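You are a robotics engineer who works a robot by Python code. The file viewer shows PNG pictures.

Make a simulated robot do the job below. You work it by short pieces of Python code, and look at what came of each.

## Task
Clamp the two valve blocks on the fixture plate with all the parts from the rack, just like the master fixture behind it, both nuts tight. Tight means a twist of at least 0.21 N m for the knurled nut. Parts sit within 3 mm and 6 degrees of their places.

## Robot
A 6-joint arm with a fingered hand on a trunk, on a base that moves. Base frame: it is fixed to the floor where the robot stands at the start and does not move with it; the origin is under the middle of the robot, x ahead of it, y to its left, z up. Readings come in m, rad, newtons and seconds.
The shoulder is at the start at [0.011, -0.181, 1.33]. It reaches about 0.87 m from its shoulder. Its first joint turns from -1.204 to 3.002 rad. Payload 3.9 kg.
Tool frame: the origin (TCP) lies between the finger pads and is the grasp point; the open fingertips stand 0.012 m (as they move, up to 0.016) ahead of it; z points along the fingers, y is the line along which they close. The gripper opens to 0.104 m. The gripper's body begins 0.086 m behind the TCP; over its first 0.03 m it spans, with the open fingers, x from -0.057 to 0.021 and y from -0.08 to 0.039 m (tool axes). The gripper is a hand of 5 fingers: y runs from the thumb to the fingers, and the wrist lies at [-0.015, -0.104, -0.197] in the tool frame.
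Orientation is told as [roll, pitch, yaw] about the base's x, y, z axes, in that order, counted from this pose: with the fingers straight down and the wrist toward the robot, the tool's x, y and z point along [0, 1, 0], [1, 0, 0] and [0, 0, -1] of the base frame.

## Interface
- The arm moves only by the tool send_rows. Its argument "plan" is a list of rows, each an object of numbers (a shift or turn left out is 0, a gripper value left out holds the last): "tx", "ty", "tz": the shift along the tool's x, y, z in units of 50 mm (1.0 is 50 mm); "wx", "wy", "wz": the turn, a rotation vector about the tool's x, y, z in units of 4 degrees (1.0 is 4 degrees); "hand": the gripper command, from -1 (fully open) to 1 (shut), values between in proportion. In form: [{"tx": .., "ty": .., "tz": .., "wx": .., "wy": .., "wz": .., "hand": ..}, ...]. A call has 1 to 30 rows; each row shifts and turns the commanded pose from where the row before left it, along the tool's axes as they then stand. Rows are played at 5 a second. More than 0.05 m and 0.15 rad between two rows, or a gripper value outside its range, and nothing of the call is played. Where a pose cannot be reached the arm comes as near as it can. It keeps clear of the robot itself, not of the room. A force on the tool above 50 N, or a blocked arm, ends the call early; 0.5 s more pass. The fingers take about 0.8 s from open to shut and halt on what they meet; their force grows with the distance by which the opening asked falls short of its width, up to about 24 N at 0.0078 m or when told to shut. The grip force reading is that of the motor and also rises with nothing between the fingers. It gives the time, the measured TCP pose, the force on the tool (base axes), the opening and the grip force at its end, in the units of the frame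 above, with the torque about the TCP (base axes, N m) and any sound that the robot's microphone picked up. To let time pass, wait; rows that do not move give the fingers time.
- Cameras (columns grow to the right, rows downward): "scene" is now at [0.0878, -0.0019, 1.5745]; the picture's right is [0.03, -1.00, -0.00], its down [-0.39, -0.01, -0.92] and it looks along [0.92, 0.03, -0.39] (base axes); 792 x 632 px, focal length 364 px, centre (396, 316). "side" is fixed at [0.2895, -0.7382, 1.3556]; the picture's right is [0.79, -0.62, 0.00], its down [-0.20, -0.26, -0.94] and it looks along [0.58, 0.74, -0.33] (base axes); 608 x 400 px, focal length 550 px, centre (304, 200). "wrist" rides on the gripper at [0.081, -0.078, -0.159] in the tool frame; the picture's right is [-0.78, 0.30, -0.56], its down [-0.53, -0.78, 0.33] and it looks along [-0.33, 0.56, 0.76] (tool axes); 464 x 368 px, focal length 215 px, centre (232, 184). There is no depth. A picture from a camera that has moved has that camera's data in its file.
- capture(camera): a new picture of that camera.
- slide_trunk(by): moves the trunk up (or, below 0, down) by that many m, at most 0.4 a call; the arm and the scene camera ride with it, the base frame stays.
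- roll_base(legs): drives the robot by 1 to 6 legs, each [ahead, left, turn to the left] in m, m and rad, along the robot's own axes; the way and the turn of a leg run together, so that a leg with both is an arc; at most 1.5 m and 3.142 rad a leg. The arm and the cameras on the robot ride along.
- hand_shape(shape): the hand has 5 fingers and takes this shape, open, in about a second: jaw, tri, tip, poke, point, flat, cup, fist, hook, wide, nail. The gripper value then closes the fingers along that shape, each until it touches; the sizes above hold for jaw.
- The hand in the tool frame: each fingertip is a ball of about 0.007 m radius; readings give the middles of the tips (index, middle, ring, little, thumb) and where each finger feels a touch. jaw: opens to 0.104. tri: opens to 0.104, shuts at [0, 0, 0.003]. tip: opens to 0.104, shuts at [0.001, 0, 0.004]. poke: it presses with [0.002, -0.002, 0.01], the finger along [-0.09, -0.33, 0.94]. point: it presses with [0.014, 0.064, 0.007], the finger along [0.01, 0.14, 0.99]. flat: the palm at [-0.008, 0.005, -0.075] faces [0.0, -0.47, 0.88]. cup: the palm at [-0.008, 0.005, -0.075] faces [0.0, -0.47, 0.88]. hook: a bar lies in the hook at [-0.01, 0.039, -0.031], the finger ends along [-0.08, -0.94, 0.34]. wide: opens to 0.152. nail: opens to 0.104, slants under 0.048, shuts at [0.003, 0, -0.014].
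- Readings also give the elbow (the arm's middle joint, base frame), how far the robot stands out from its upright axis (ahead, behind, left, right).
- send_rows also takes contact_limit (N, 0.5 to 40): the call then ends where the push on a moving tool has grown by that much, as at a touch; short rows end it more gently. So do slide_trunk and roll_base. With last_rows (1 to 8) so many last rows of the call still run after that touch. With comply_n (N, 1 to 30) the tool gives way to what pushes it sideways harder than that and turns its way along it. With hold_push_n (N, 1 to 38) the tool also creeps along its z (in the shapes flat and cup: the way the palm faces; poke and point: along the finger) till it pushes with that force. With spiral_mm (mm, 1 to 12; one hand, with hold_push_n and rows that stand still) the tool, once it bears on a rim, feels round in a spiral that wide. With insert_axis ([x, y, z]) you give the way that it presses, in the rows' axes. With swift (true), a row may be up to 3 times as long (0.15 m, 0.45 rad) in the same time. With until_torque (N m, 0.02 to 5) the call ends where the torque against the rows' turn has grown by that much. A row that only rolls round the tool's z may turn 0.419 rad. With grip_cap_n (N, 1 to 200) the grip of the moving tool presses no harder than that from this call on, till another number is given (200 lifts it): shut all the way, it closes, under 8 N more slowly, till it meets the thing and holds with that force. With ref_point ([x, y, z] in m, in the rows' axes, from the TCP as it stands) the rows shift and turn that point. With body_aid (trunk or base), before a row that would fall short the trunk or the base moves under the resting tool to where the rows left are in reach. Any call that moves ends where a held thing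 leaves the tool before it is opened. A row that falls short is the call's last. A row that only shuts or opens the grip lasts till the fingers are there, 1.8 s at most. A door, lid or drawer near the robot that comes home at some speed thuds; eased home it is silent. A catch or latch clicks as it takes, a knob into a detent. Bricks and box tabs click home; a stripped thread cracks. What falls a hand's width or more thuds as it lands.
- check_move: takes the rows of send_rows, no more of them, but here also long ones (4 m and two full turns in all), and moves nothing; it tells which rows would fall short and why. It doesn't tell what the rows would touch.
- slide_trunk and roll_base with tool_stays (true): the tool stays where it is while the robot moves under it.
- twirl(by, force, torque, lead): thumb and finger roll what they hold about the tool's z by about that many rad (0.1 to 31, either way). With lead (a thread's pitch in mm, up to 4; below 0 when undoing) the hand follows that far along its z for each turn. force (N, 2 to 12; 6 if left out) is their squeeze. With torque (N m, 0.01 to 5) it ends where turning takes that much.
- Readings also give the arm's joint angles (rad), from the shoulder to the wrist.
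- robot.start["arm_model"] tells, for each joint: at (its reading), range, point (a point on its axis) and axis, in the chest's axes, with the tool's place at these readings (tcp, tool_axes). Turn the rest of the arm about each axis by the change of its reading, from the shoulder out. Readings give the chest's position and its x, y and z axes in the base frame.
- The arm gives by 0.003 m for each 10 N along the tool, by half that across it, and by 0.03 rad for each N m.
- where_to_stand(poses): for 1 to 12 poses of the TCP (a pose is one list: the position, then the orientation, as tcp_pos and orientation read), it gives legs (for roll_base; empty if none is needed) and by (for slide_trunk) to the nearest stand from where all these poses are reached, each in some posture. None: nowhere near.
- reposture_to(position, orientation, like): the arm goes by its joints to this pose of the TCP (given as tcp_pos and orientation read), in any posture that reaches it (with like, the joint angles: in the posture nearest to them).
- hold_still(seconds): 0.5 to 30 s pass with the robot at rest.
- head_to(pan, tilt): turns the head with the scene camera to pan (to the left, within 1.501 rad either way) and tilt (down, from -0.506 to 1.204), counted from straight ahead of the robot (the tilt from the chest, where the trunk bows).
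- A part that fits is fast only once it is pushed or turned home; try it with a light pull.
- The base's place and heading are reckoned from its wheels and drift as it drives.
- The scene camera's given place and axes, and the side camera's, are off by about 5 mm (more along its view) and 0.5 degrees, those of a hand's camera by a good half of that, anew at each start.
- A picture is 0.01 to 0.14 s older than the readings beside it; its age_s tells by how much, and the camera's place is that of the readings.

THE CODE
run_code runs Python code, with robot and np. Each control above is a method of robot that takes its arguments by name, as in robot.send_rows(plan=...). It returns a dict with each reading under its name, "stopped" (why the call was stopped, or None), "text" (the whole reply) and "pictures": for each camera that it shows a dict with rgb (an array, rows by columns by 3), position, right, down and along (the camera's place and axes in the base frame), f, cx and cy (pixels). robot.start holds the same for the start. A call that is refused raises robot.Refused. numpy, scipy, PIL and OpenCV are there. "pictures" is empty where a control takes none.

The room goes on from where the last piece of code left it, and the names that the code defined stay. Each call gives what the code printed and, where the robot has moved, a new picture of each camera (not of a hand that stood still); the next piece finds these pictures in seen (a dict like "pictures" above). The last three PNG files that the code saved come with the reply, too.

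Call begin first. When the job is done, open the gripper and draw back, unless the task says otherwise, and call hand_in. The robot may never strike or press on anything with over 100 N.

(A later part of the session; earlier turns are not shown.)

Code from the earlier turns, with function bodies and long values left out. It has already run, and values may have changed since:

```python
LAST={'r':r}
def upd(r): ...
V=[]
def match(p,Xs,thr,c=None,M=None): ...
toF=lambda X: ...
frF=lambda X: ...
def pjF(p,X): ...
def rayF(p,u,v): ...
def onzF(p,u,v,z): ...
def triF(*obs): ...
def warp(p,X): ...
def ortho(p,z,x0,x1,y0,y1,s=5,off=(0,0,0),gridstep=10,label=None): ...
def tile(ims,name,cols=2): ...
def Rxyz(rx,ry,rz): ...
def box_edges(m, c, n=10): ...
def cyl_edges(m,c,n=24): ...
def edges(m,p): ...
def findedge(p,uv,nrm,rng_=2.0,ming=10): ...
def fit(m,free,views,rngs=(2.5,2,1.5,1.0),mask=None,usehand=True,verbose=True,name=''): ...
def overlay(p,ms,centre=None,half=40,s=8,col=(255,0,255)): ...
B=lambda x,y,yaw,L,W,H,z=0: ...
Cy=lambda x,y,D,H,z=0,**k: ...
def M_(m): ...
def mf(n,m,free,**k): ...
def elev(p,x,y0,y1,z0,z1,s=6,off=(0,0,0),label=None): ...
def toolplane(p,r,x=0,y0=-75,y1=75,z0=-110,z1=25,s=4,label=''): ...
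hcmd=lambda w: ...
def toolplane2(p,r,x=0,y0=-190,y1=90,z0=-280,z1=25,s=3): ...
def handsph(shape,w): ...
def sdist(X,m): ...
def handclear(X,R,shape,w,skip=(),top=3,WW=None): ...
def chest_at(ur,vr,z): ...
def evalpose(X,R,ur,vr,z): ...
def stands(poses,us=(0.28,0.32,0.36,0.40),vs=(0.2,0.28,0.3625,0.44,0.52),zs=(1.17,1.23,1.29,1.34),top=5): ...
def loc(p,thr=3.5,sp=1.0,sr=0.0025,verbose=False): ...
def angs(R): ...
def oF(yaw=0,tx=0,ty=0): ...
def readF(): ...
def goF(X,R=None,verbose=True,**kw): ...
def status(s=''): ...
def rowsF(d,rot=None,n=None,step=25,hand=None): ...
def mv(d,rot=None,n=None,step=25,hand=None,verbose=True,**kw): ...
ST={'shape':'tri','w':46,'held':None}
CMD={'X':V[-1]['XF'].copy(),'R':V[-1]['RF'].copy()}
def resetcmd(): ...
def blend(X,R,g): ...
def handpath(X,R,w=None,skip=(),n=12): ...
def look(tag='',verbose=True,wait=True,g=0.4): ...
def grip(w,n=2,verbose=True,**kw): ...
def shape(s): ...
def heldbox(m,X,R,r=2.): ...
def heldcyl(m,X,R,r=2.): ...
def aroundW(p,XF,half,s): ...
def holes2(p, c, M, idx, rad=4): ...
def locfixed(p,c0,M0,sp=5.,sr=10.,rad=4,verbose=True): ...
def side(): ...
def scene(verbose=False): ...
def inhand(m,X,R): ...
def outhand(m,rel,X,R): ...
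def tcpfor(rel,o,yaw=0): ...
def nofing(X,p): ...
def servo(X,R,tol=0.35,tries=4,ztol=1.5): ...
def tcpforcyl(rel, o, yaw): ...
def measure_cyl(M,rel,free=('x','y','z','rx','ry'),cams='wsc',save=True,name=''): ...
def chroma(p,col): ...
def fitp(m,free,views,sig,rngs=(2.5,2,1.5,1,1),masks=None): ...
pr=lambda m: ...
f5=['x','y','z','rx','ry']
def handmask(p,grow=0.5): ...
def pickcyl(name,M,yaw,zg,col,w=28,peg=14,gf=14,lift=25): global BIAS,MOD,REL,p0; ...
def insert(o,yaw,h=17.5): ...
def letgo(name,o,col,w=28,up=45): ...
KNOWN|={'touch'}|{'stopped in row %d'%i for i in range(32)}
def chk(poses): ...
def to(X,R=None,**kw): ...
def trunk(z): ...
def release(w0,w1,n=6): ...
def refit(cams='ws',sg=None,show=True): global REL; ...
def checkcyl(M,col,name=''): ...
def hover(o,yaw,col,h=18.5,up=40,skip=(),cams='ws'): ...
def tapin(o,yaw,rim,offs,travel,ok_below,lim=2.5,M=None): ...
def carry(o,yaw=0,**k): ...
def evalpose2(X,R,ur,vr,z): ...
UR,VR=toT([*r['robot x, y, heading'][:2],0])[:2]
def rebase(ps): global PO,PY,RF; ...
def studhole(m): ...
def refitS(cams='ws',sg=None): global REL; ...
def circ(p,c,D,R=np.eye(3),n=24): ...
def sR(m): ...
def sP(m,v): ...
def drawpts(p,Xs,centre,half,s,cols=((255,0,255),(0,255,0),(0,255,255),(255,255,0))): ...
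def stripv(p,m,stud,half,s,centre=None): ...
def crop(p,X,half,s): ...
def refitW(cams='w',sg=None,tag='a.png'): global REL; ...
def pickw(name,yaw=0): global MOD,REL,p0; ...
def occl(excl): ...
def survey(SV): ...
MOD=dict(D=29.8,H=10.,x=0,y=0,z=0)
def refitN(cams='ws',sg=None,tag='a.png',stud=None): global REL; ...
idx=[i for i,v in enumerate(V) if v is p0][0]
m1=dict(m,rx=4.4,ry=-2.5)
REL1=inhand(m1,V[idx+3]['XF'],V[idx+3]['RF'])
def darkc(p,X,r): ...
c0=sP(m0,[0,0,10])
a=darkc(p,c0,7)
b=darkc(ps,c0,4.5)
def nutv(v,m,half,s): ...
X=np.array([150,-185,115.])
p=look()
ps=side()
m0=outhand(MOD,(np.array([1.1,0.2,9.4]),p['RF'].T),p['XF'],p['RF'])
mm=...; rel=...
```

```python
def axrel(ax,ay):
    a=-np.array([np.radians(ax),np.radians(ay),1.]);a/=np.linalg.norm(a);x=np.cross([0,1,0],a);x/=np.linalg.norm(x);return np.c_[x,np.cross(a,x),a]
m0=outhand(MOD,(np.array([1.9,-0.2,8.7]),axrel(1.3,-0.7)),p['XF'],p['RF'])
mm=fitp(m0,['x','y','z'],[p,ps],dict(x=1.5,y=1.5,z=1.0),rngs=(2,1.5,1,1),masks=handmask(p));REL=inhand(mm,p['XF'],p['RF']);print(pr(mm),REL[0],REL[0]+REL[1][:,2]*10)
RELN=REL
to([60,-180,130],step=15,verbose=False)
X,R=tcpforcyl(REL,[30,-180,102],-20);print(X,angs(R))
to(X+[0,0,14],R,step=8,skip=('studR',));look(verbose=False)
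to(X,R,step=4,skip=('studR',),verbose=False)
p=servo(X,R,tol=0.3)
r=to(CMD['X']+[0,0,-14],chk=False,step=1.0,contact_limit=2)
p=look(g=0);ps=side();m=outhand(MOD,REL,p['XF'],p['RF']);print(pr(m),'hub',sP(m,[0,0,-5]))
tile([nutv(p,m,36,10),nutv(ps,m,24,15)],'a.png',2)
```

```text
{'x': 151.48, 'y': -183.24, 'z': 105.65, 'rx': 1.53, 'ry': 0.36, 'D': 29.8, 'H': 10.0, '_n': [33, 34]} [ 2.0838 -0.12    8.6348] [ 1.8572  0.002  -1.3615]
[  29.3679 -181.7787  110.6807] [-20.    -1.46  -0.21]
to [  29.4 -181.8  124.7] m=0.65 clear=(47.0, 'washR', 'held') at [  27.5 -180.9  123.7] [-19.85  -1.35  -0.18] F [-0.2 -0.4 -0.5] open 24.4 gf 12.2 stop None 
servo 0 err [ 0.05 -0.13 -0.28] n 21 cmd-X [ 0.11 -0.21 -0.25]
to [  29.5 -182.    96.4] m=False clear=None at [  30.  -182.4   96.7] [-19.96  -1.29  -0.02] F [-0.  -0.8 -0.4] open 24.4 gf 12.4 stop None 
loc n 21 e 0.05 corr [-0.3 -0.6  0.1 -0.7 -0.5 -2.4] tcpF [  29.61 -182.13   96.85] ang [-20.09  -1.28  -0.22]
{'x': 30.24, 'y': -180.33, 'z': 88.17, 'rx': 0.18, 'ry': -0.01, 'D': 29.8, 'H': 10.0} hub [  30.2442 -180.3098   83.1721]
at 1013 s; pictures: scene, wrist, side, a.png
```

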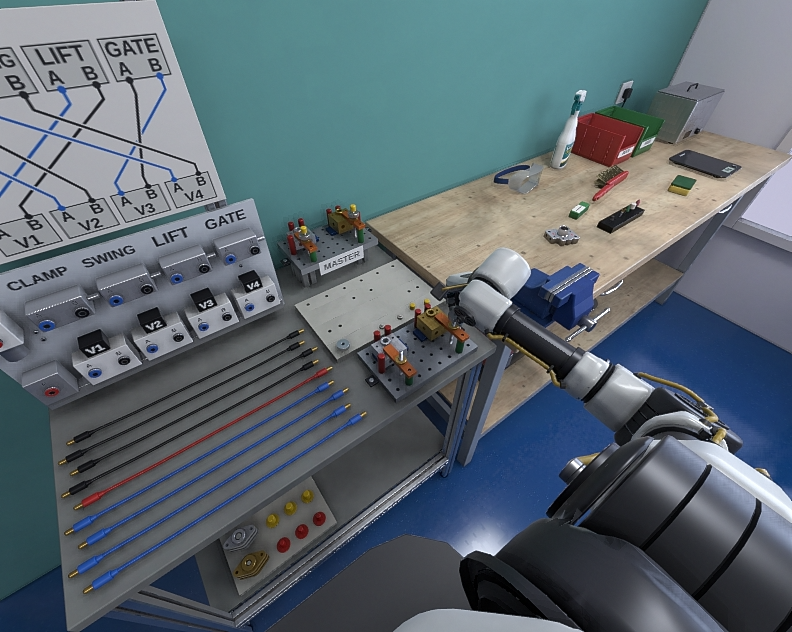

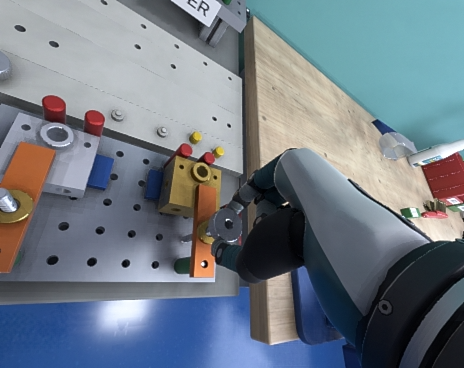

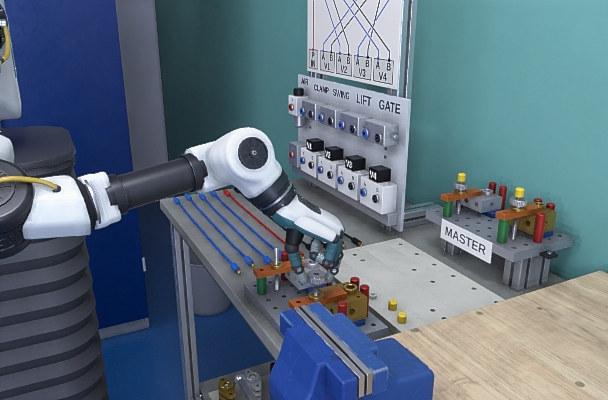

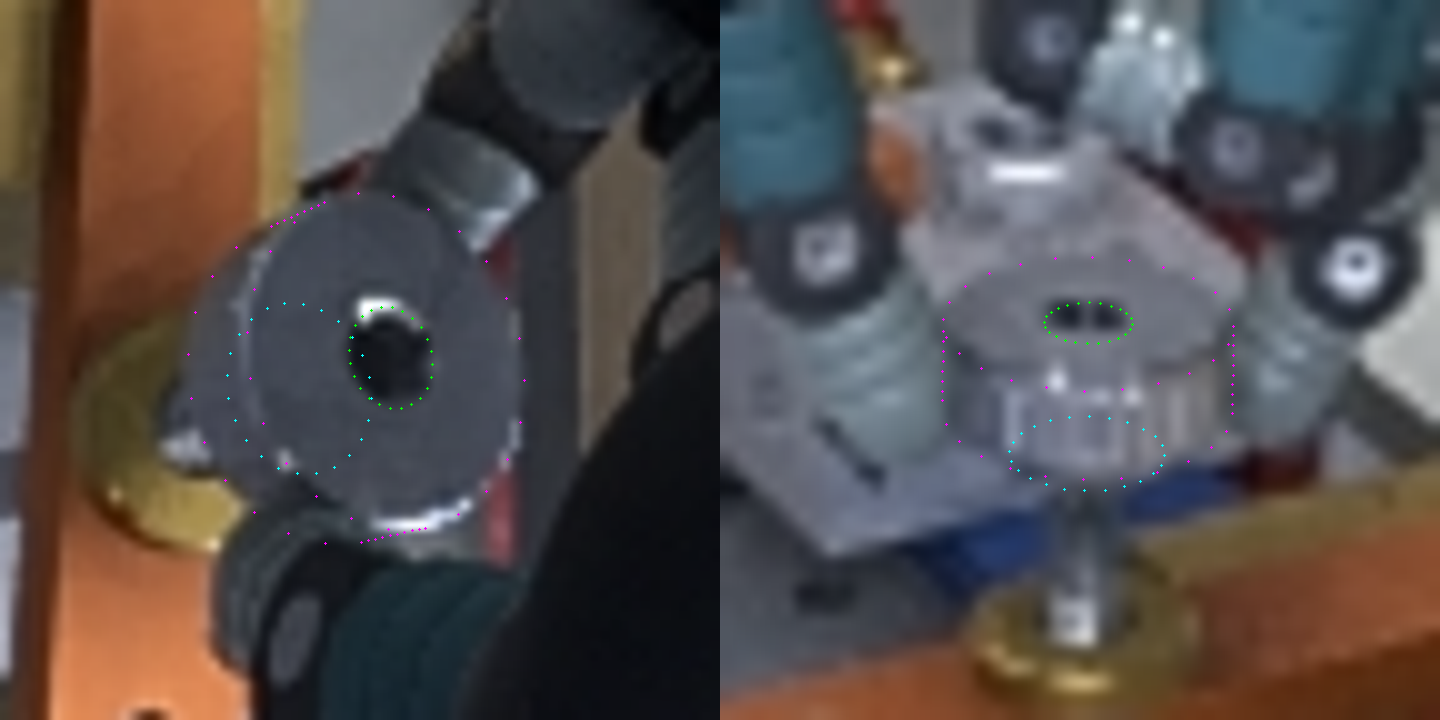

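```python
r=to(CMD['X']+[0,0.2,-18],chk=False,step=1.0,contact_limit=2.5);print(r['text'][:900])
p=look(g=0);ps=side();m=outhand(MOD,REL,p['XF'],p['RF']);print(pr(m),'hub',sP(m,[0,0,-5]))
tile([nutv(p,m,36,10),nutv(ps,m,24,15)],'a.png',2)
```

```text
to [  29.6 -181.8   78.5] m=False clear=None at [  30.1 -183.6   81.5] [-19.96  -1.18  -0.06] F [-1.9  1.  -1. ] open 24.4 gf 12.1 stop stopped in row 19: the force on the tool changed by as much as was asked; the commanded pose now lies on the row's line, as far along as the tool got 
clock: 1017.2
tcp_pos: [0.7698, -0.154, 0.9486]
orientation: [-0.019, -0.008, -0.537]
wrist_force: [-1.7, 1.3, -1.0]
moment: [-0.01, 0.01, 0.0]
opening: 0.0244
grasp_force: 12.1
shape: tip
fingertips: [[0.0002, 0.0176, 0.0038], [-0.0079, -0.0015, -0.0578], [-0.0252, -0.0046, -0.0663], [-0.0376, -0.0063, -0.0703], [0.0009, -0.0201, 0.0031]]
touch: [[0.001, 0.0138, 0.0044], -, -, -, [0.0009, -0.0144, 0.0035]]
joint angles: [-0.038, 0.86, 0.0, 1.782, 0.517, -1.105, 0.55]
elbow: [0.3788, -0.0091, 1.1177]
joints allow a turn about the tool's z of: [1.92, -1.92]
trunk travel left (down, up): [-0.436, 0.021]
robot x, y, heading: [0.437, 0.4172, -0.204]
stands out: [0.492, 0.313, 0.288, 0.557]
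chest position: [0.4036, 0.4214, 1.3321]
chest axes: [[0.9788, -0.2046, -0.0016], [0.2046, 0.9788, 0.0038], [0.0008, -0.004, 1.0]]
head pan, tilt: [-0.618, 0.801]
stopped in row 19: the force on the tool c
loc n 20 e 0.06 corr [-0.2  1.   0.5 -0.1 -1.2 -1.1] tcpF [  29.64 -182.41   82.3 ] ang [-20.08  -1.32  -0.28]
{'x': 30.29, 'y': -180.61, 'z': 73.62, 'rx': 0.14, 'ry': -0.07, 'D': 29.8, 'H': 10.0} hub [  30.2931 -180.5994   68.62  ]
at 1018 s; pictures: scene, wrist, side, a.png
```

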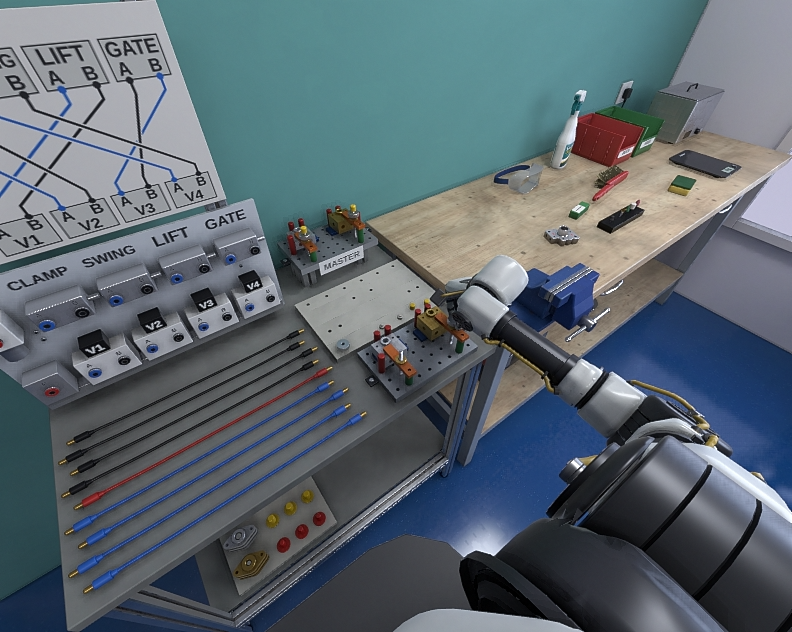

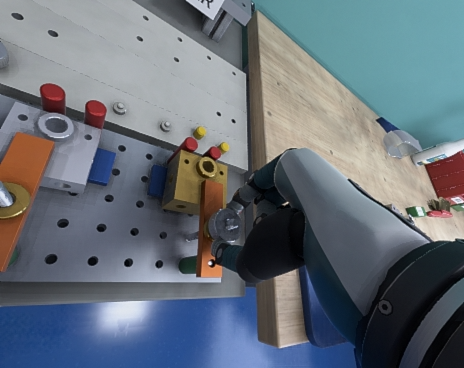

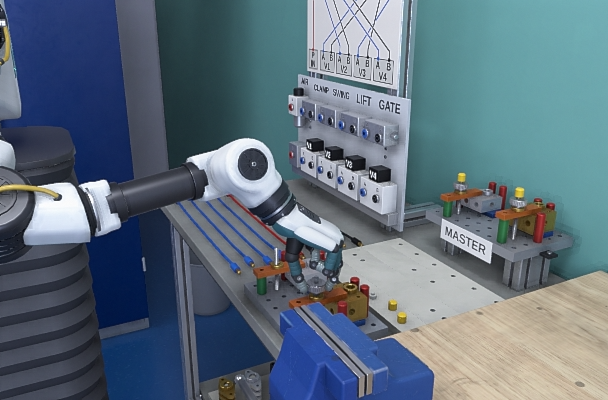

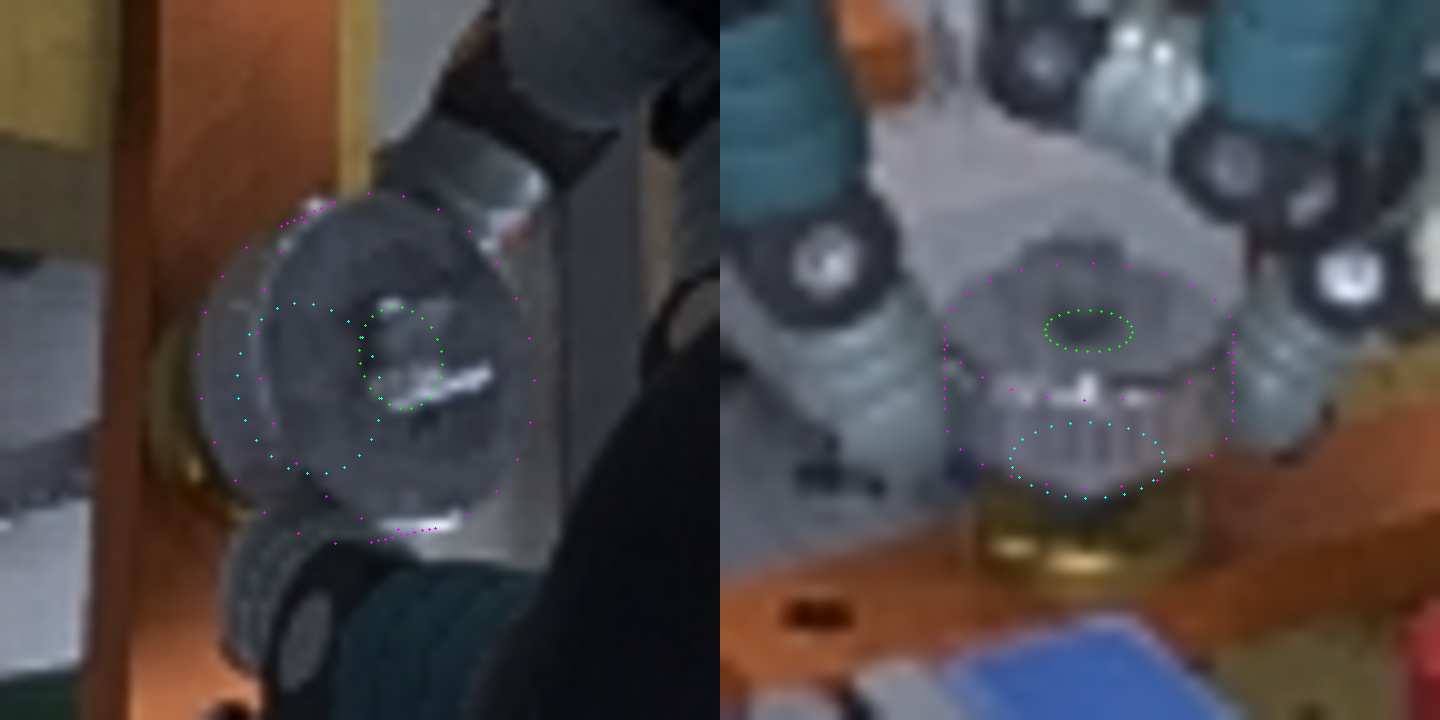

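```python
CMD['X'],CMD['R']=p['XF'].copy(),p['RF'].copy()
r=upd(robot.hold_still(seconds=0.8));status()
for i in range(3):
    r=to(CMD['X']+[0,0,-1.0],chk=False,n=1,tail=3)
    p=look(g=0,verbose=False);m=outhand(MOD,REL,p['XF'],p['RF']);print(np.round(p['XF'],2),'hub',sP(m,[0,0,-5]),r['moment'])
    if r['mean force'][2]>3: break
ps=side()
tile([nutv(p,m,36,10),nutv(ps,m,24,15)],'a.png',2)
```

```text
at [  30.  -183.4   81.3] [-19.96  -1.29  -0.02] F [-0.4 -0.4  1. ] open 24.4 gf 12.2 stop None 
to [  29.6 -182.4   81.3] m=False clear=None at [  29.9 -182.1   80.1] [-19.96  -1.33  -0.13] F [ 0.  -1.   2.5] open 24.7 gf 11.6 stop None 
[  29.48 -182.28   81.77] hub [  30.1413 -180.4725   68.0981] [0.03, 0.01, 0.02]
to [  29.6 -182.4   80.3] m=False clear=None at [  29.9 -182.1   80.1] [-19.96  -1.33  -0.13] F [ 0.3 -1.3  2.8] open 24.7 gf 12.1 stop None 
[  29.49 -182.33   81.85] hub [  30.1387 -180.5188   68.1694] [-0.01, -0.01, -0.01]
to [  29.6 -182.4   79.3] m=False clear=None at [  29.7 -182.3   79.6] [-19.79  -1.35  -0.37] F [-0.1 -1.5  4.2] open 25.8 gf 11.9 stop None 
[  29.48 -182.42   81.34] hub [  30.1548 -180.6182   67.667 ] [0.0, 0.0, 0.01]
at 1023 s; pictures: scene, wrist, side, a.png
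```

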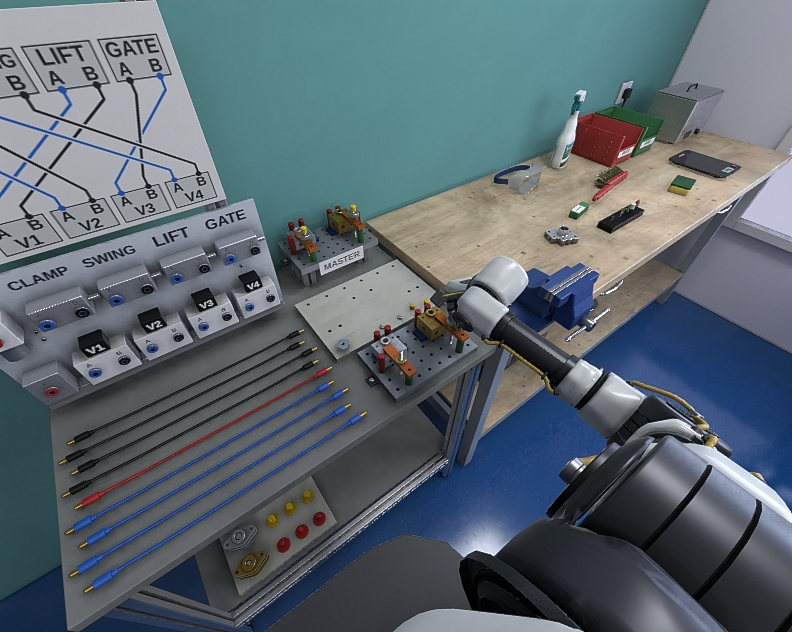

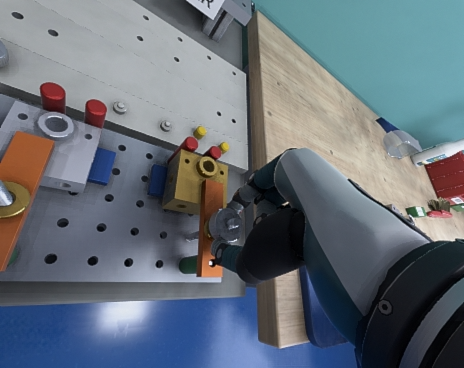

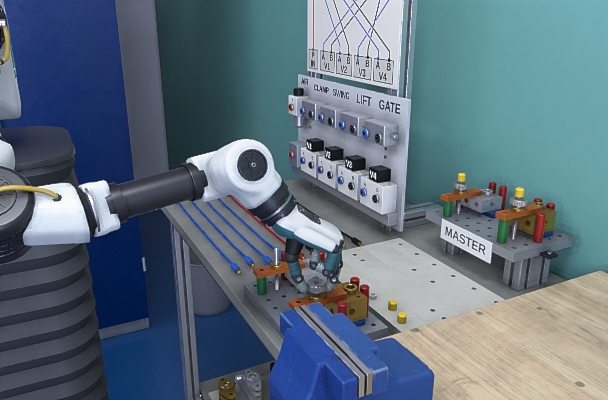

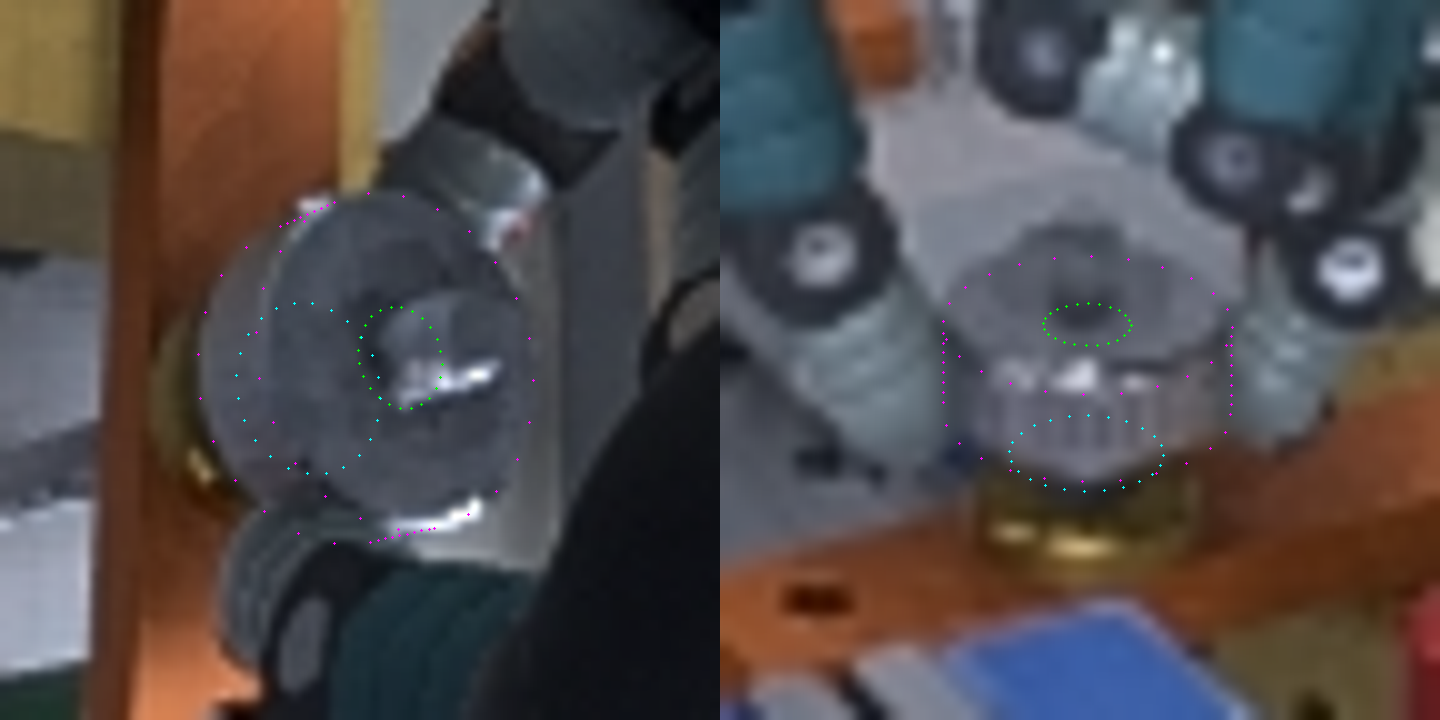

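```python
to(CMD['X']+[0,0,1.8],chk=False,n=1,tail=1,verbose=False)
release(25,37)
R=oF(-20);AX=np.array([0.7,-0.3,0])
X=np.array([30,-180,82.2])-R@AX
resetcmd();look(g=1,verbose=False)
to(X,R,chk=False);p=servo(X,R,tol=0.35)
def nutz(stud,z0,tag=None):
    p=V[-1];ps=side()
    m=fitp(dict(D=29.8,H=10.,x=stud[0],y=stud[1],z=z0),['z'],[p],dict(z=3),rngs=(2.5,2,1.5,1),masks=handmask(p))
    m2=fitp(dict(D=29.8,H=10.,x=stud[0],y=stud[1],z=z0),['z'],[ps],dict(z=3),rngs=(2.5,2,1.5,1),masks=handmask(p))
    print('nut top: wrist %.2f side %.2f'%(m['z']+10,m2['z']+10),m['_n'],m2['_n'])
    if tag: tile([nutv(p,m,36,10),nutv(ps,m,24,15)],tag,2)
    return m['z']
z=nutz((30,-180),73.6,'b.png')
r=upd(robot.twirl(by=6.28,force=6,torque=0.12,lead=1.25));print(r['text'])
p=look(g=1);z=nutz((30,-180),z-1.5,'a.png')
```

```text
release at [  29.2 -182.    79.9] [-19.9   -1.38  -0.11] F [ 0.3 -0.4  0.5] open 38.3 gf 0.0 stop None 
to [  30.  -180.8   82.2] m=False clear=None at [  31.2 -181.1   81.1] [-19.9   -0.18   0.  ] F [-0.3 -0.4 -0.3] open 38.4 gf 0.0 stop None 
servo 0 err [ 0.24 -0.    0.16] n 21 cmd-X [ 0.17 -0.05 -0.16]
nut top: wrist 83.76 side 84.13 [36] [48]
clock: 1049.8
tcp_pos: [0.77, -0.1529, 0.9467]
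orientation: [-0.003, -0.001, -0.536]
wrist_force: [-0.8, -0.2, -0.2]
mean force: [-0.45, -0.47, -0.01]
moment: [0.02, 0.02, 0.0]
opening: 0.0262
grasp_force: 0.0
shape: tip
fingertips: [[0.0095, 0.022, 0.0049], [-0.0085, -0.0035, -0.0473], [-0.0247, -0.0063, -0.0548], [-0.0355, -0.0086, -0.0625], [-0.0084, -0.0238, 0.0034]]
joint angles: [-0.038, 0.866, 0.0, 1.778, 0.539, -1.101, 0.55]
elbow: [0.3766, -0.0083, 1.1202]
trunk travel left (down, up): [-0.436, 0.021]
robot x, y, heading: [0.437, 0.4172, -0.204]
stands out: [0.496, 0.313, 0.288, 0.557]
chest position: [0.4039, 0.4214, 1.3319]
chest axes: [[0.9788, -0.2046, -0.0019], [0.2046, 0.9788, 0.0039], [0.0011, -0.0042, 1.0]]
head pan, tilt: [-0.618, 0.801]
fingers rolled: 6.301
strokes: 10
loc n 21 e 0.04 corr [-1.3  0.8  0.7 -0.5 -0.6 -2.7] tcpF [  29.75 -181.12   80.95] ang [-20.06  -0.21  -0.07]
nut top: wrist 82.00 side 82.33 [42] [46]
at 1050 s; pictures: scene, wrist, side, b.png, a.png
```

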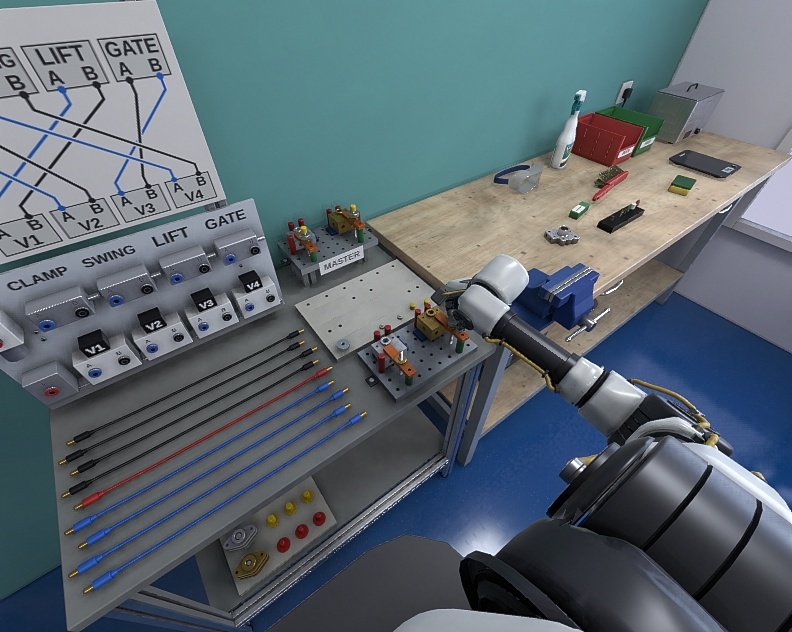

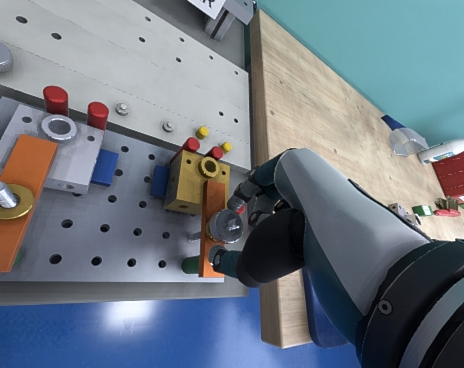

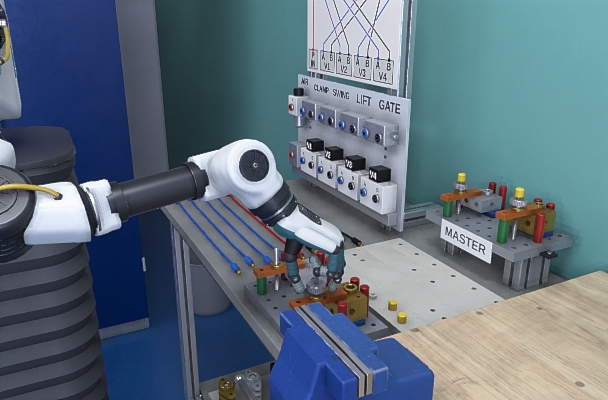

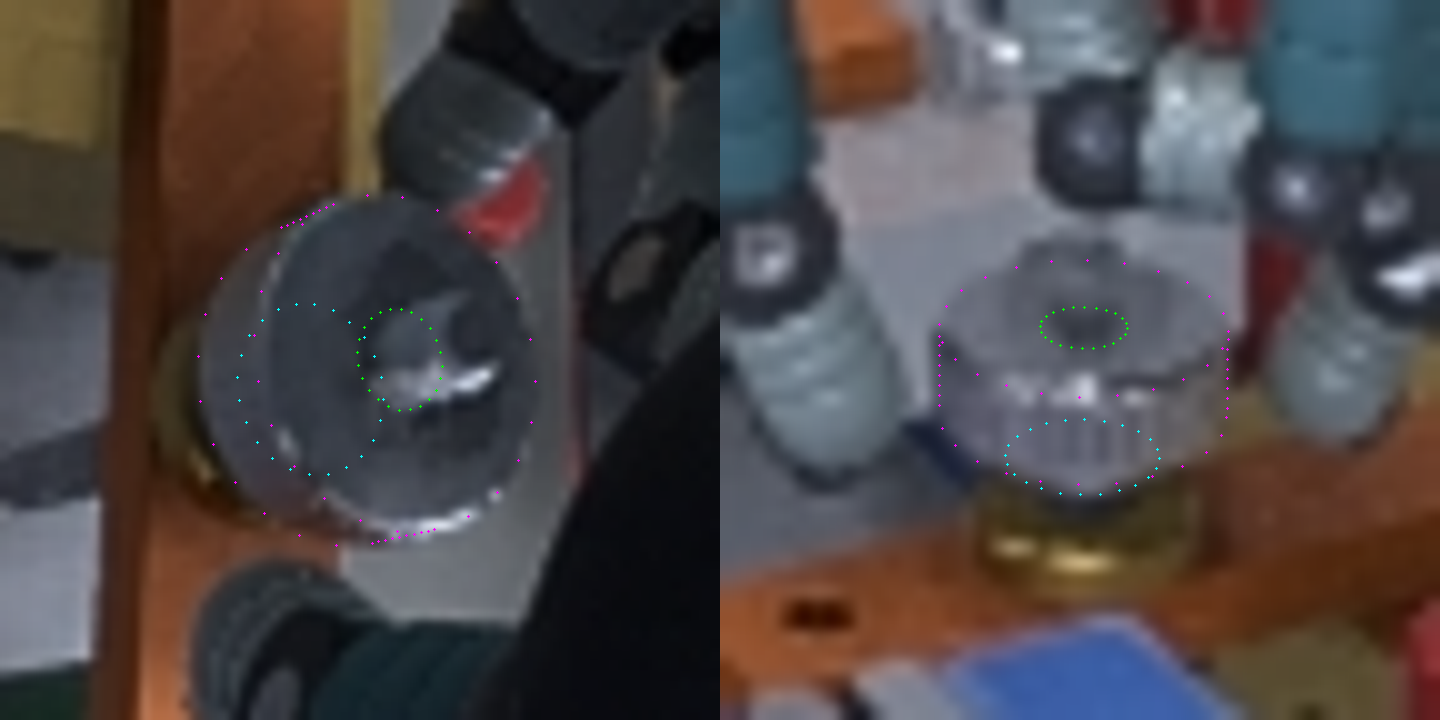

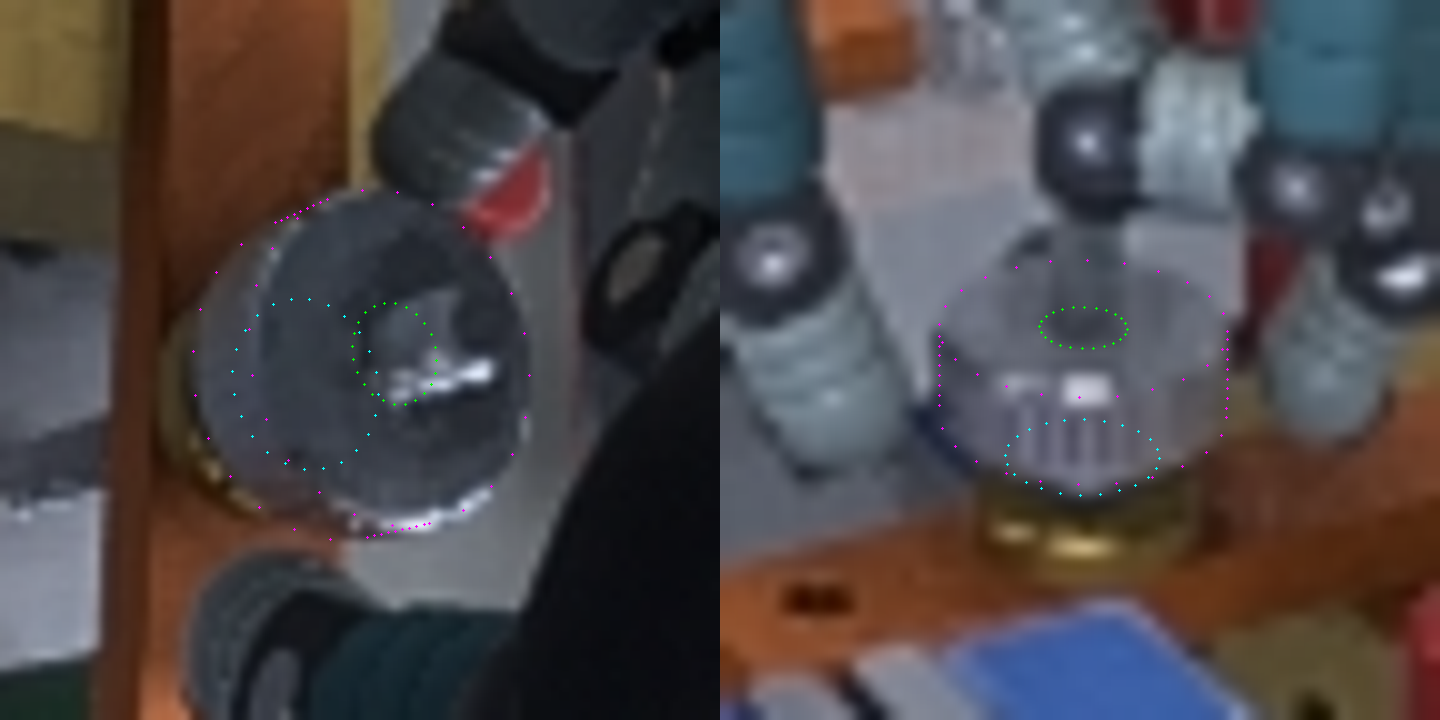

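```python
r=upd(robot.twirl(by=16,force=7,torque=0.12,lead=1.8));print(r['text'])
p=look(g=1);z=nutz((30,-180),68.8,'a.png')
```

```text
clock: 1104.6
tcp_pos: [0.7703, -0.1532, 0.9438]
orientation: [0.005, 0.004, -1.069]
wrist_force: [0.7, -0.2, -0.4]
mean force: [-0.13, -0.11, -0.28]
moment: [0.02, -0.01, 0.0]
opening: 0.0359
grasp_force: 0.1
shape: tip
fingertips: [[0.0002, 0.0246, 0.0043], [-0.0093, -0.0037, -0.0478], [-0.0249, -0.0071, -0.0563], [-0.0362, -0.0083, -0.0632], [0.0003, -0.0255, 0.0026]]
joint angles: [0.101, 0.628, 0.0, 1.724, 0.124, -1.408, 0.941]
elbow: [0.4234, 0.0374, 1.0705]
trunk travel left (down, up): [-0.436, 0.021]
robot x, y, heading: [0.437, 0.4172, -0.204]
stands out: [0.488, 0.313, 0.288, 0.551]
chest position: [0.4043, 0.4218, 1.3319]
chest axes: [[0.9788, -0.2046, -0.0021], [0.2046, 0.9788, 0.0035], [0.0013, -0.0039, 1.0]]
head pan, tilt: [-0.618, 0.801]
fingers rolled: 13.422
strokes: 20
stopped: the twist at the wrist rose to the torque asked for
loc n 15 e 0.04 corr [-1.3 -1.2  1.  -0.1 -1.9 -1.7] tcpF [  29.36 -182.88   77.84] ang [-50.68   0.45  -0.17]
nut top: wrist 78.95 side 78.61 [36] [46]
at 1105 s; pictures: scene, wrist, side, a.png
```

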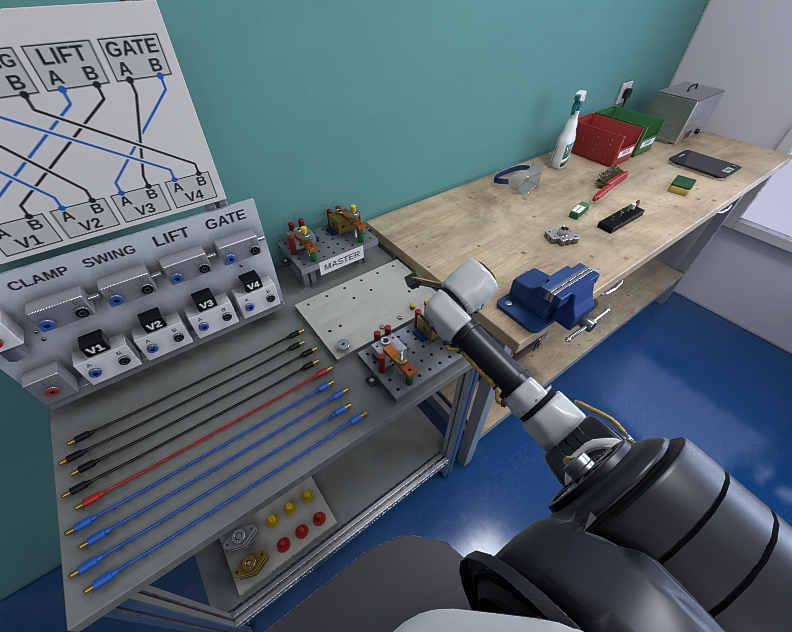

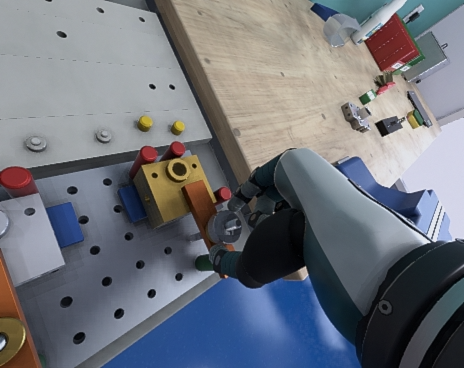

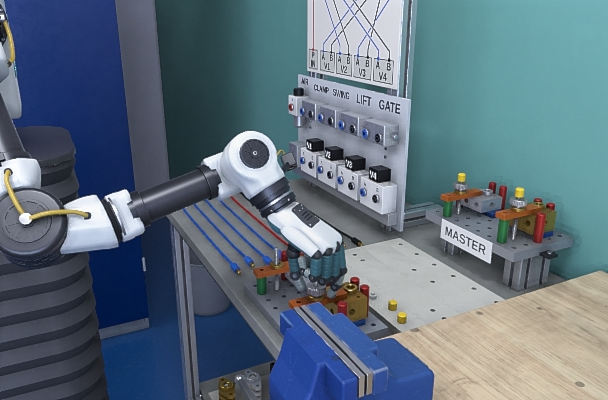

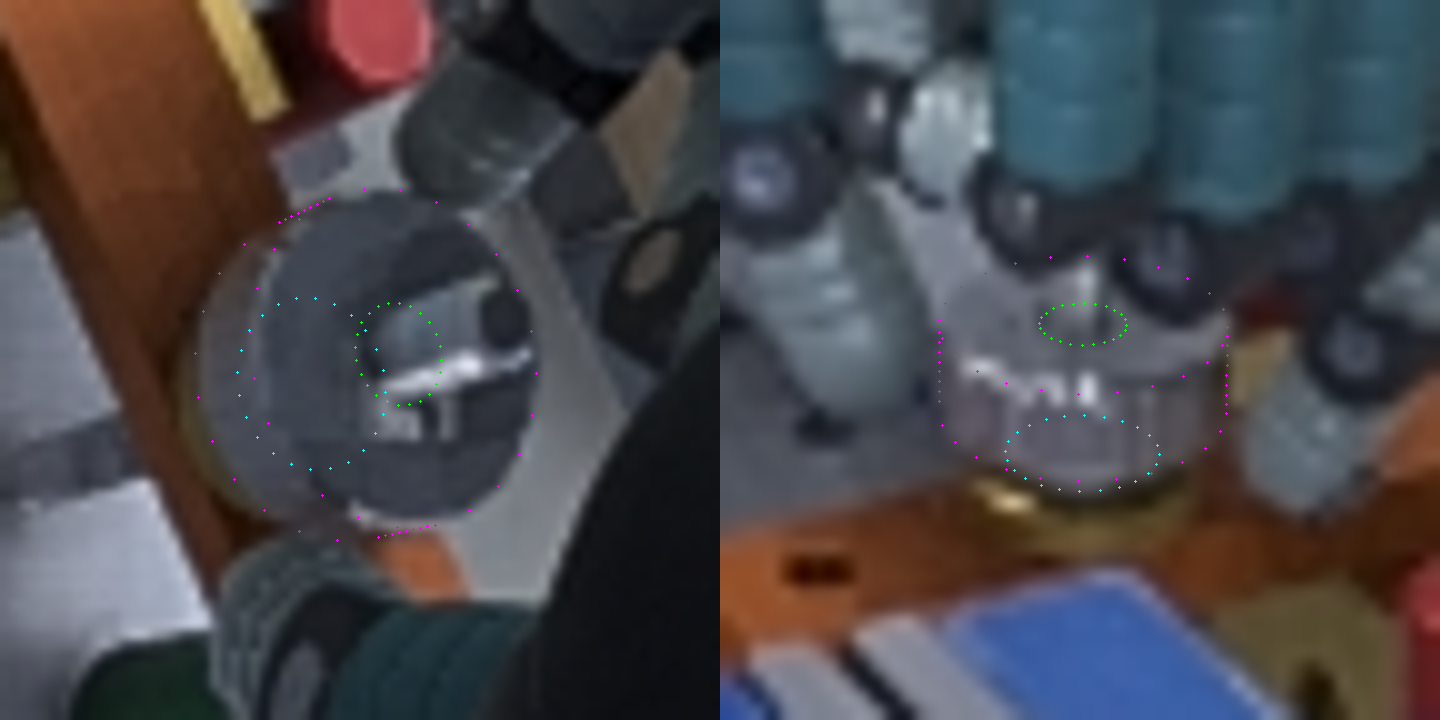

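```python
ST['w']=36
def tighten(stud,ztop,yaw0=-20,target=0.28,maxdeg=50,gf=22):
    R=oF(yaw0);c=np.array([stud[0],stud[1],ztop-1.3]);X=c-R@AX
    grip(40,n=1,verbose=False)
    to(X,R,chk=False,verbose=False);p=servo(X,R,tol=0.4)
    M0=np.mean([upd(robot.hold_still(seconds=0.5))['moment'] for i in range(4)],0);print('free moment',M0)
    r=grip(0,n=5,grip_cap_n=gf);print(r.get('touch'),r['moment'])
    X0=CMD['X'].copy();R0_=CMD['R'].copy();c=X0+R0_@AX;a=0;log=[]
    while a<maxdeg:
        mz=log[-1][1] if log else 0
        a+=3 if mz<target-0.1 else 1.5
        Rz=Rxyz(0,0,-a);R=Rz@R0_
        r=to(c-R@AX,R,chk=False,n=2,tail=2,verbose=False)
        rs=[r]+[upd(robot.hold_still(seconds=0.5)) for i in range(2)]
        mz=np.mean([q['moment'][2] for q in rs])-M0[2];log.append((a,mz))
        print(a,'yaw %.1f'%angs(readF()[1])[0],'Mz %.3f'%mz,[q['moment'][2] for q in rs],'F',rs[-1]['mean force'],'gf',r['grasp_force'],'tips',np.round(np.array(r['fingertips'])[[0,4]]*1000,1).tolist(),{k:v for q in rs for k,v in q.items() if k not in KNOWN and 'joints' not in k} or '')
        if abs(mz)>=target or r['stopped']: break
    return log
log=tighten((30,-180),78.8)
```

```text
servo 3 err [ 0.03 -0.26  0.  ] n 20 cmd-X [ 0.01 -0.18 -0.09]
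free moment [-0.005  0.005 -0.005]
grip at [  29.3 -181.4   76.2] [-19.72   0.28  -0.22] F [-0.8 -1.   0.1] open 23.6 gf 21.8 stop None 
   tips [[1.9, 19.2, 4.1], [-8.7, -2.7, -57.5], [0.1, -19.4, 2.4]]
[[0.0014, 0.0154, 0.0044], None, None, None, [-0.0001, -0.0136, 0.0033]] [0.0, 0.02, -0.1]
3 yaw -22.8 Mz -0.018 [-0.01, -0.04, -0.02] F [-2.89, -1.34, -0.26] gf 21.6 tips [[1.9, 19.2, 4.1], [0.1, -19.4, 2.4]] 
6 yaw -25.6 Mz 0.088 [0.07, 0.07, 0.11] F [-3.01, -1.75, -0.17] gf 22.2 tips [[2.3, 18.1, 3.5], [-0.4, -18.9, 3.1]] 
9 yaw -28.3 Mz 0.155 [0.16, 0.16, 0.13] F [-3.11, -1.55, -0.22] gf 21.9 tips [[3.8, 18.2, 3.5], [-0.4, -18.5, 3.1]] 
12 yaw -31.4 Mz 0.198 [0.19, 0.22, 0.17] F [-2.22, -3.0, 0.13] gf 22.0 tips [[3.8, 18.2, 3.5], [0.7, -19.3, 2.6]] 
13.5 yaw -33.0 Mz 0.165 [0.15, 0.16, 0.17] F [-2.65, -3.41, -0.16] gf 21.9 tips [[2.5, 18.8, 4.0], [2.5, -18.0, 2.5]] 
16.5 yaw -36.0 Mz 0.202 [0.2, 0.21, 0.18] F [-2.58, -1.29, -0.04] gf 22.4 tips [[3.8, 18.4, 3.5], [4.3, -19.5, 2.6]] 
18.0 yaw -37.5 Mz 0.155 [0.15, 0.13, 0.17] F [-3.16, -0.28, 0.25] gf 21.7 tips [[3.8, 18.4, 3.5], [3.4, -18.6, 3.2]] 
21.0 yaw -40.6 Mz 0.182 [0.18, 0.16, 0.19] F [-0.36, -1.28, -0.13] gf 21.8 tips [[3.8, 18.4, 3.5], [0.1, -18.7, 3.0]] 
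22.5 yaw -42.0 Mz 0.208 [0.2, 0.19, 0.22] F [-2.4, 0.98, -0.17] gf 22.1 tips [[3.8, 18.4, 3.5], [0.8, -20.6, 3.8]] 
24.0 yaw -43.2 Mz 0.225 [0.21, 0.21, 0.24] F [-1.29, -1.03, -0.12] gf 22.2 tips [[3.8, 18.4, 3.5], [2.3, -19.0, 3.3]] 
25.5 yaw -45.0 Mz 0.228 [0.24, 0.22, 0.21] F [-0.87, -0.86, -0.34] gf 22.0 tips [[3.8, 18.4, 3.5], [2.3, -19.0, 3.3]] 
27.0 yaw -46.5 Mz 0.258 [0.26, 0.26, 0.24] F [-1.17, -1.81, -0.2] gf 22.0 tips [[3.8, 18.4, 3.5], [2.3, -19.0, 3.3]] 
28.5 yaw -48.1 Mz 0.255 [0.25, 0.23, 0.27] F [-2.72, -1.0, 0.5] gf 21.8 tips [[3.8, 18.4, 3.5], [2.3, -19.0, 3.3]] 
30.0 yaw -49.5 Mz 0.265 [0.25, 0.25, 0.28] F [-3.62, -1.0, 0.1] gf 22.6 tips [[3.8, 18.4, 3.5], [1.9, -20.6, 3.1]] 
31.5 yaw -51.0 Mz 0.228 [0.25, 0.22, 0.2] F [-2.34, -2.36, 0.18] gf 21.9 tips [[3.8, 18.4, 3.5], [2.8, -20.2, 3.6]] 
33.0 yaw -52.4 Mz 0.258 [0.26, 0.25, 0.25] F [-2.64, 0.02, 0.09] gf 21.5 tips [[3.8, 18.4, 3.5], [2.7, -19.7, 3.1]] 
34.5 yaw -54.0 Mz 0.252 [0.23, 0.23, 0.28] F [-3.01, 1.37, 0.4] gf 22.3 tips [[3.8, 18.4, 3.5], [2.7, -19.7, 3.1]] 
36.0 yaw -55.8 Mz 0.085 [0.12, 0.09, 0.03] F [5.3, 1.35, -0.33] gf 21.6 tips [[2.6, 18.6, 3.9], [9.1, -16.6, 3.3]] 
39.0 yaw -59.2 Mz -0.082 [-0.07, -0.08, -0.11] F [6.11, 2.69, 0.0] gf 22.6 tips [[2.9, 16.4, 3.5], [4.5, -18.0, 3.8]] 
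42.0 yaw -62.2 Mz -0.065 [-0.08, -0.08, -0.05] F [7.45, 3.58, -0.22] gf 21.5 tips [[2.9, 16.4, 3.5], [3.3, -17.9, 2.9]] 
45.0 yaw -64.4 Mz -0.015 [-0.01, 0.0, -0.05] F [16.03, 4.75, -0.21] gf 21.6 tips [[2.9, 16.4, 3.5], [3.3, -17.9, 2.9]] 
48.0 yaw -67.9 Mz -0.015 [0.0, -0.05, -0.01] F [15.85, 4.15, -0.44] gf 22.0 tips [[9.9, 17.3, 4.3], [7.1, -17.4, 3.2]] 
51.0 yaw -71.5 Mz -0.098 [-0.1, -0.12, -0.09] F [5.87, 2.78, 0.38] gf 21.8 tips [[3.7, 18.1, 3.9], [10.1, -19.4, 2.4]]
at 1160 s; pictures: scene, wrist, side
```

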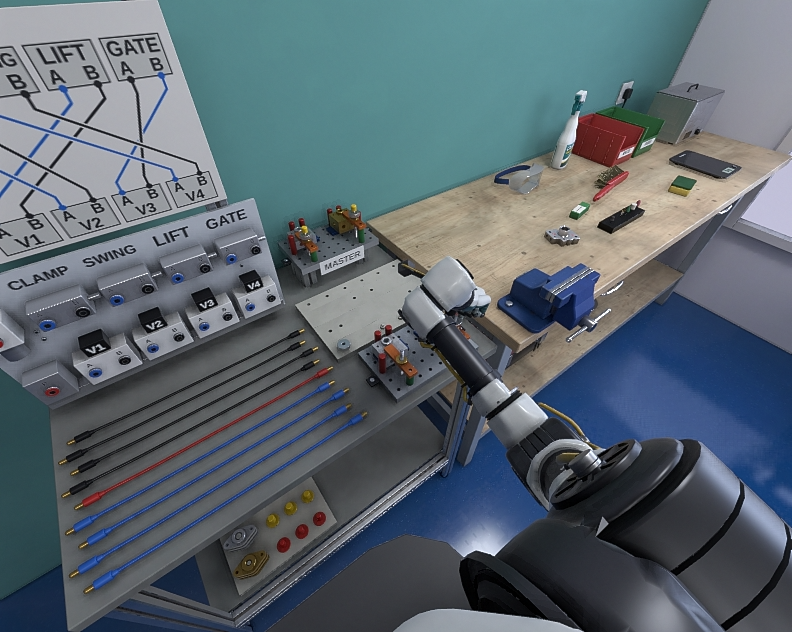

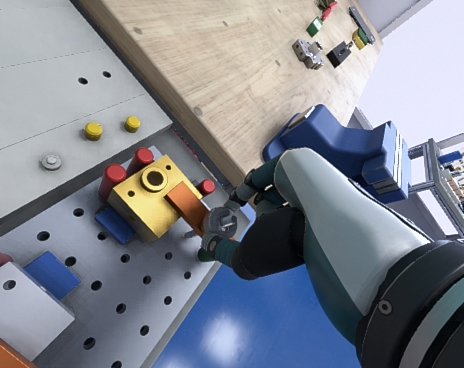

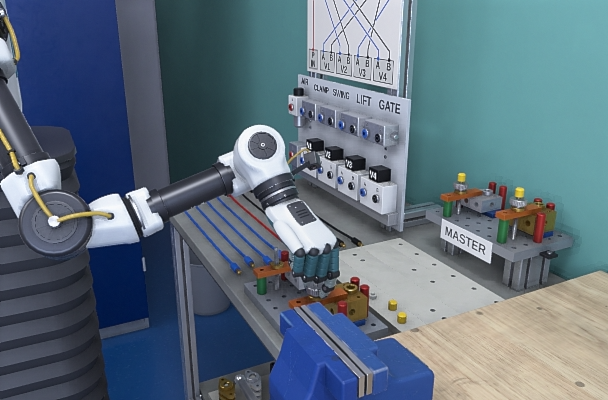

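```python
print(LAST['r']['text']);print(CMD['X'],angs(CMD['R']))
p=look(g=0)
r=grip(42,n=2);print(r['text'][-300:])
p=look(g=1);z=nutz((30,-180),68.8,'a.png')
```

```text
clock: 1160.3
tcp_pos: [0.7643, -0.1518, 0.9453]
orientation: [-0.011, -0.004, -1.436]
wrist_force: [4.8, 2.7, 0.7]
mean force: [5.87, 2.78, 0.38]
moment: [-0.05, -0.02, -0.09]
opening: 0.022
grasp_force: 22.0
shape: tip
fingertips: [[0.0037, 0.0181, 0.0039], [-0.0088, -0.0028, -0.0594], [-0.0248, -0.0048, -0.0651], [-0.0374, -0.0056, -0.0703], [0.0101, -0.0194, 0.0024]]
touch: [[0.0047, 0.0134, 0.0046], -, -, -, [0.0089, -0.0132, 0.0029]]
joint angles: [0.211, 0.497, 0.0, 1.637, -0.115, -1.611, 1.161]
elbow: [0.462, 0.0681, 1.0593]
trunk travel left (down, up): [-0.436, 0.021]
robot x, y, heading: [0.437, 0.4172, -0.204]
stands out: [0.476, 0.313, 0.288, 0.539]
chest position: [0.4062, 0.4222, 1.3328]
chest axes: [[0.9789, -0.2045, -0.0032], [0.2045, 0.9789, 0.0025], [0.0026, -0.0031, 1.0]]
head pan, tilt: [-0.618, 0.801]
[  24.0365 -182.49     78.2134] [-71.46  -0.4    0.47]
loc n 11 e 0.03 corr [ 0.6  1.3  1.1  0.9 -0.5 -4. ] tcpF [  23.43 -182.62   78.93] ang [-71.71  -0.41   0.55]
grip at [  23.6 -182.8   78.6] [-71.46  -0.31   0.56] F [ 0.9  0.9 -0.2] open 41.6 gf 0.1 stop None 
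   tips [[0.1, 28.1, 3.8], [-9.5, -4.1, -46.9], [-0.4, -29.3, 2.7]]
967]
trunk travel left (down, up): [-0.436, 0.021]
robot x, y, heading: [0.437, 0.4172, -0.204]
stands out: [0.476, 0.313, 0.288, 0.541]
chest position: [0.4037, 0.4218, 1.3341]
chest axes: [[0.9789, -0.2046, -0.0023], [0.2046, 0.9788, 0.0033], [0.0016, -0.0037, 1.0]]
head pan, tilt: [-0.618, 0.801]
loc n 11 e 0.05 corr [ 0.8  0.3  0.   0.3 -0.  -3.7] tcpF [  22.76 -183.01   79.34] ang [-71.71  -0.33   0.59]
nut top: wrist 78.82 side 77.67 [47] [29]
at 1164 s; pictures: scene, wrist, side, a.png
```

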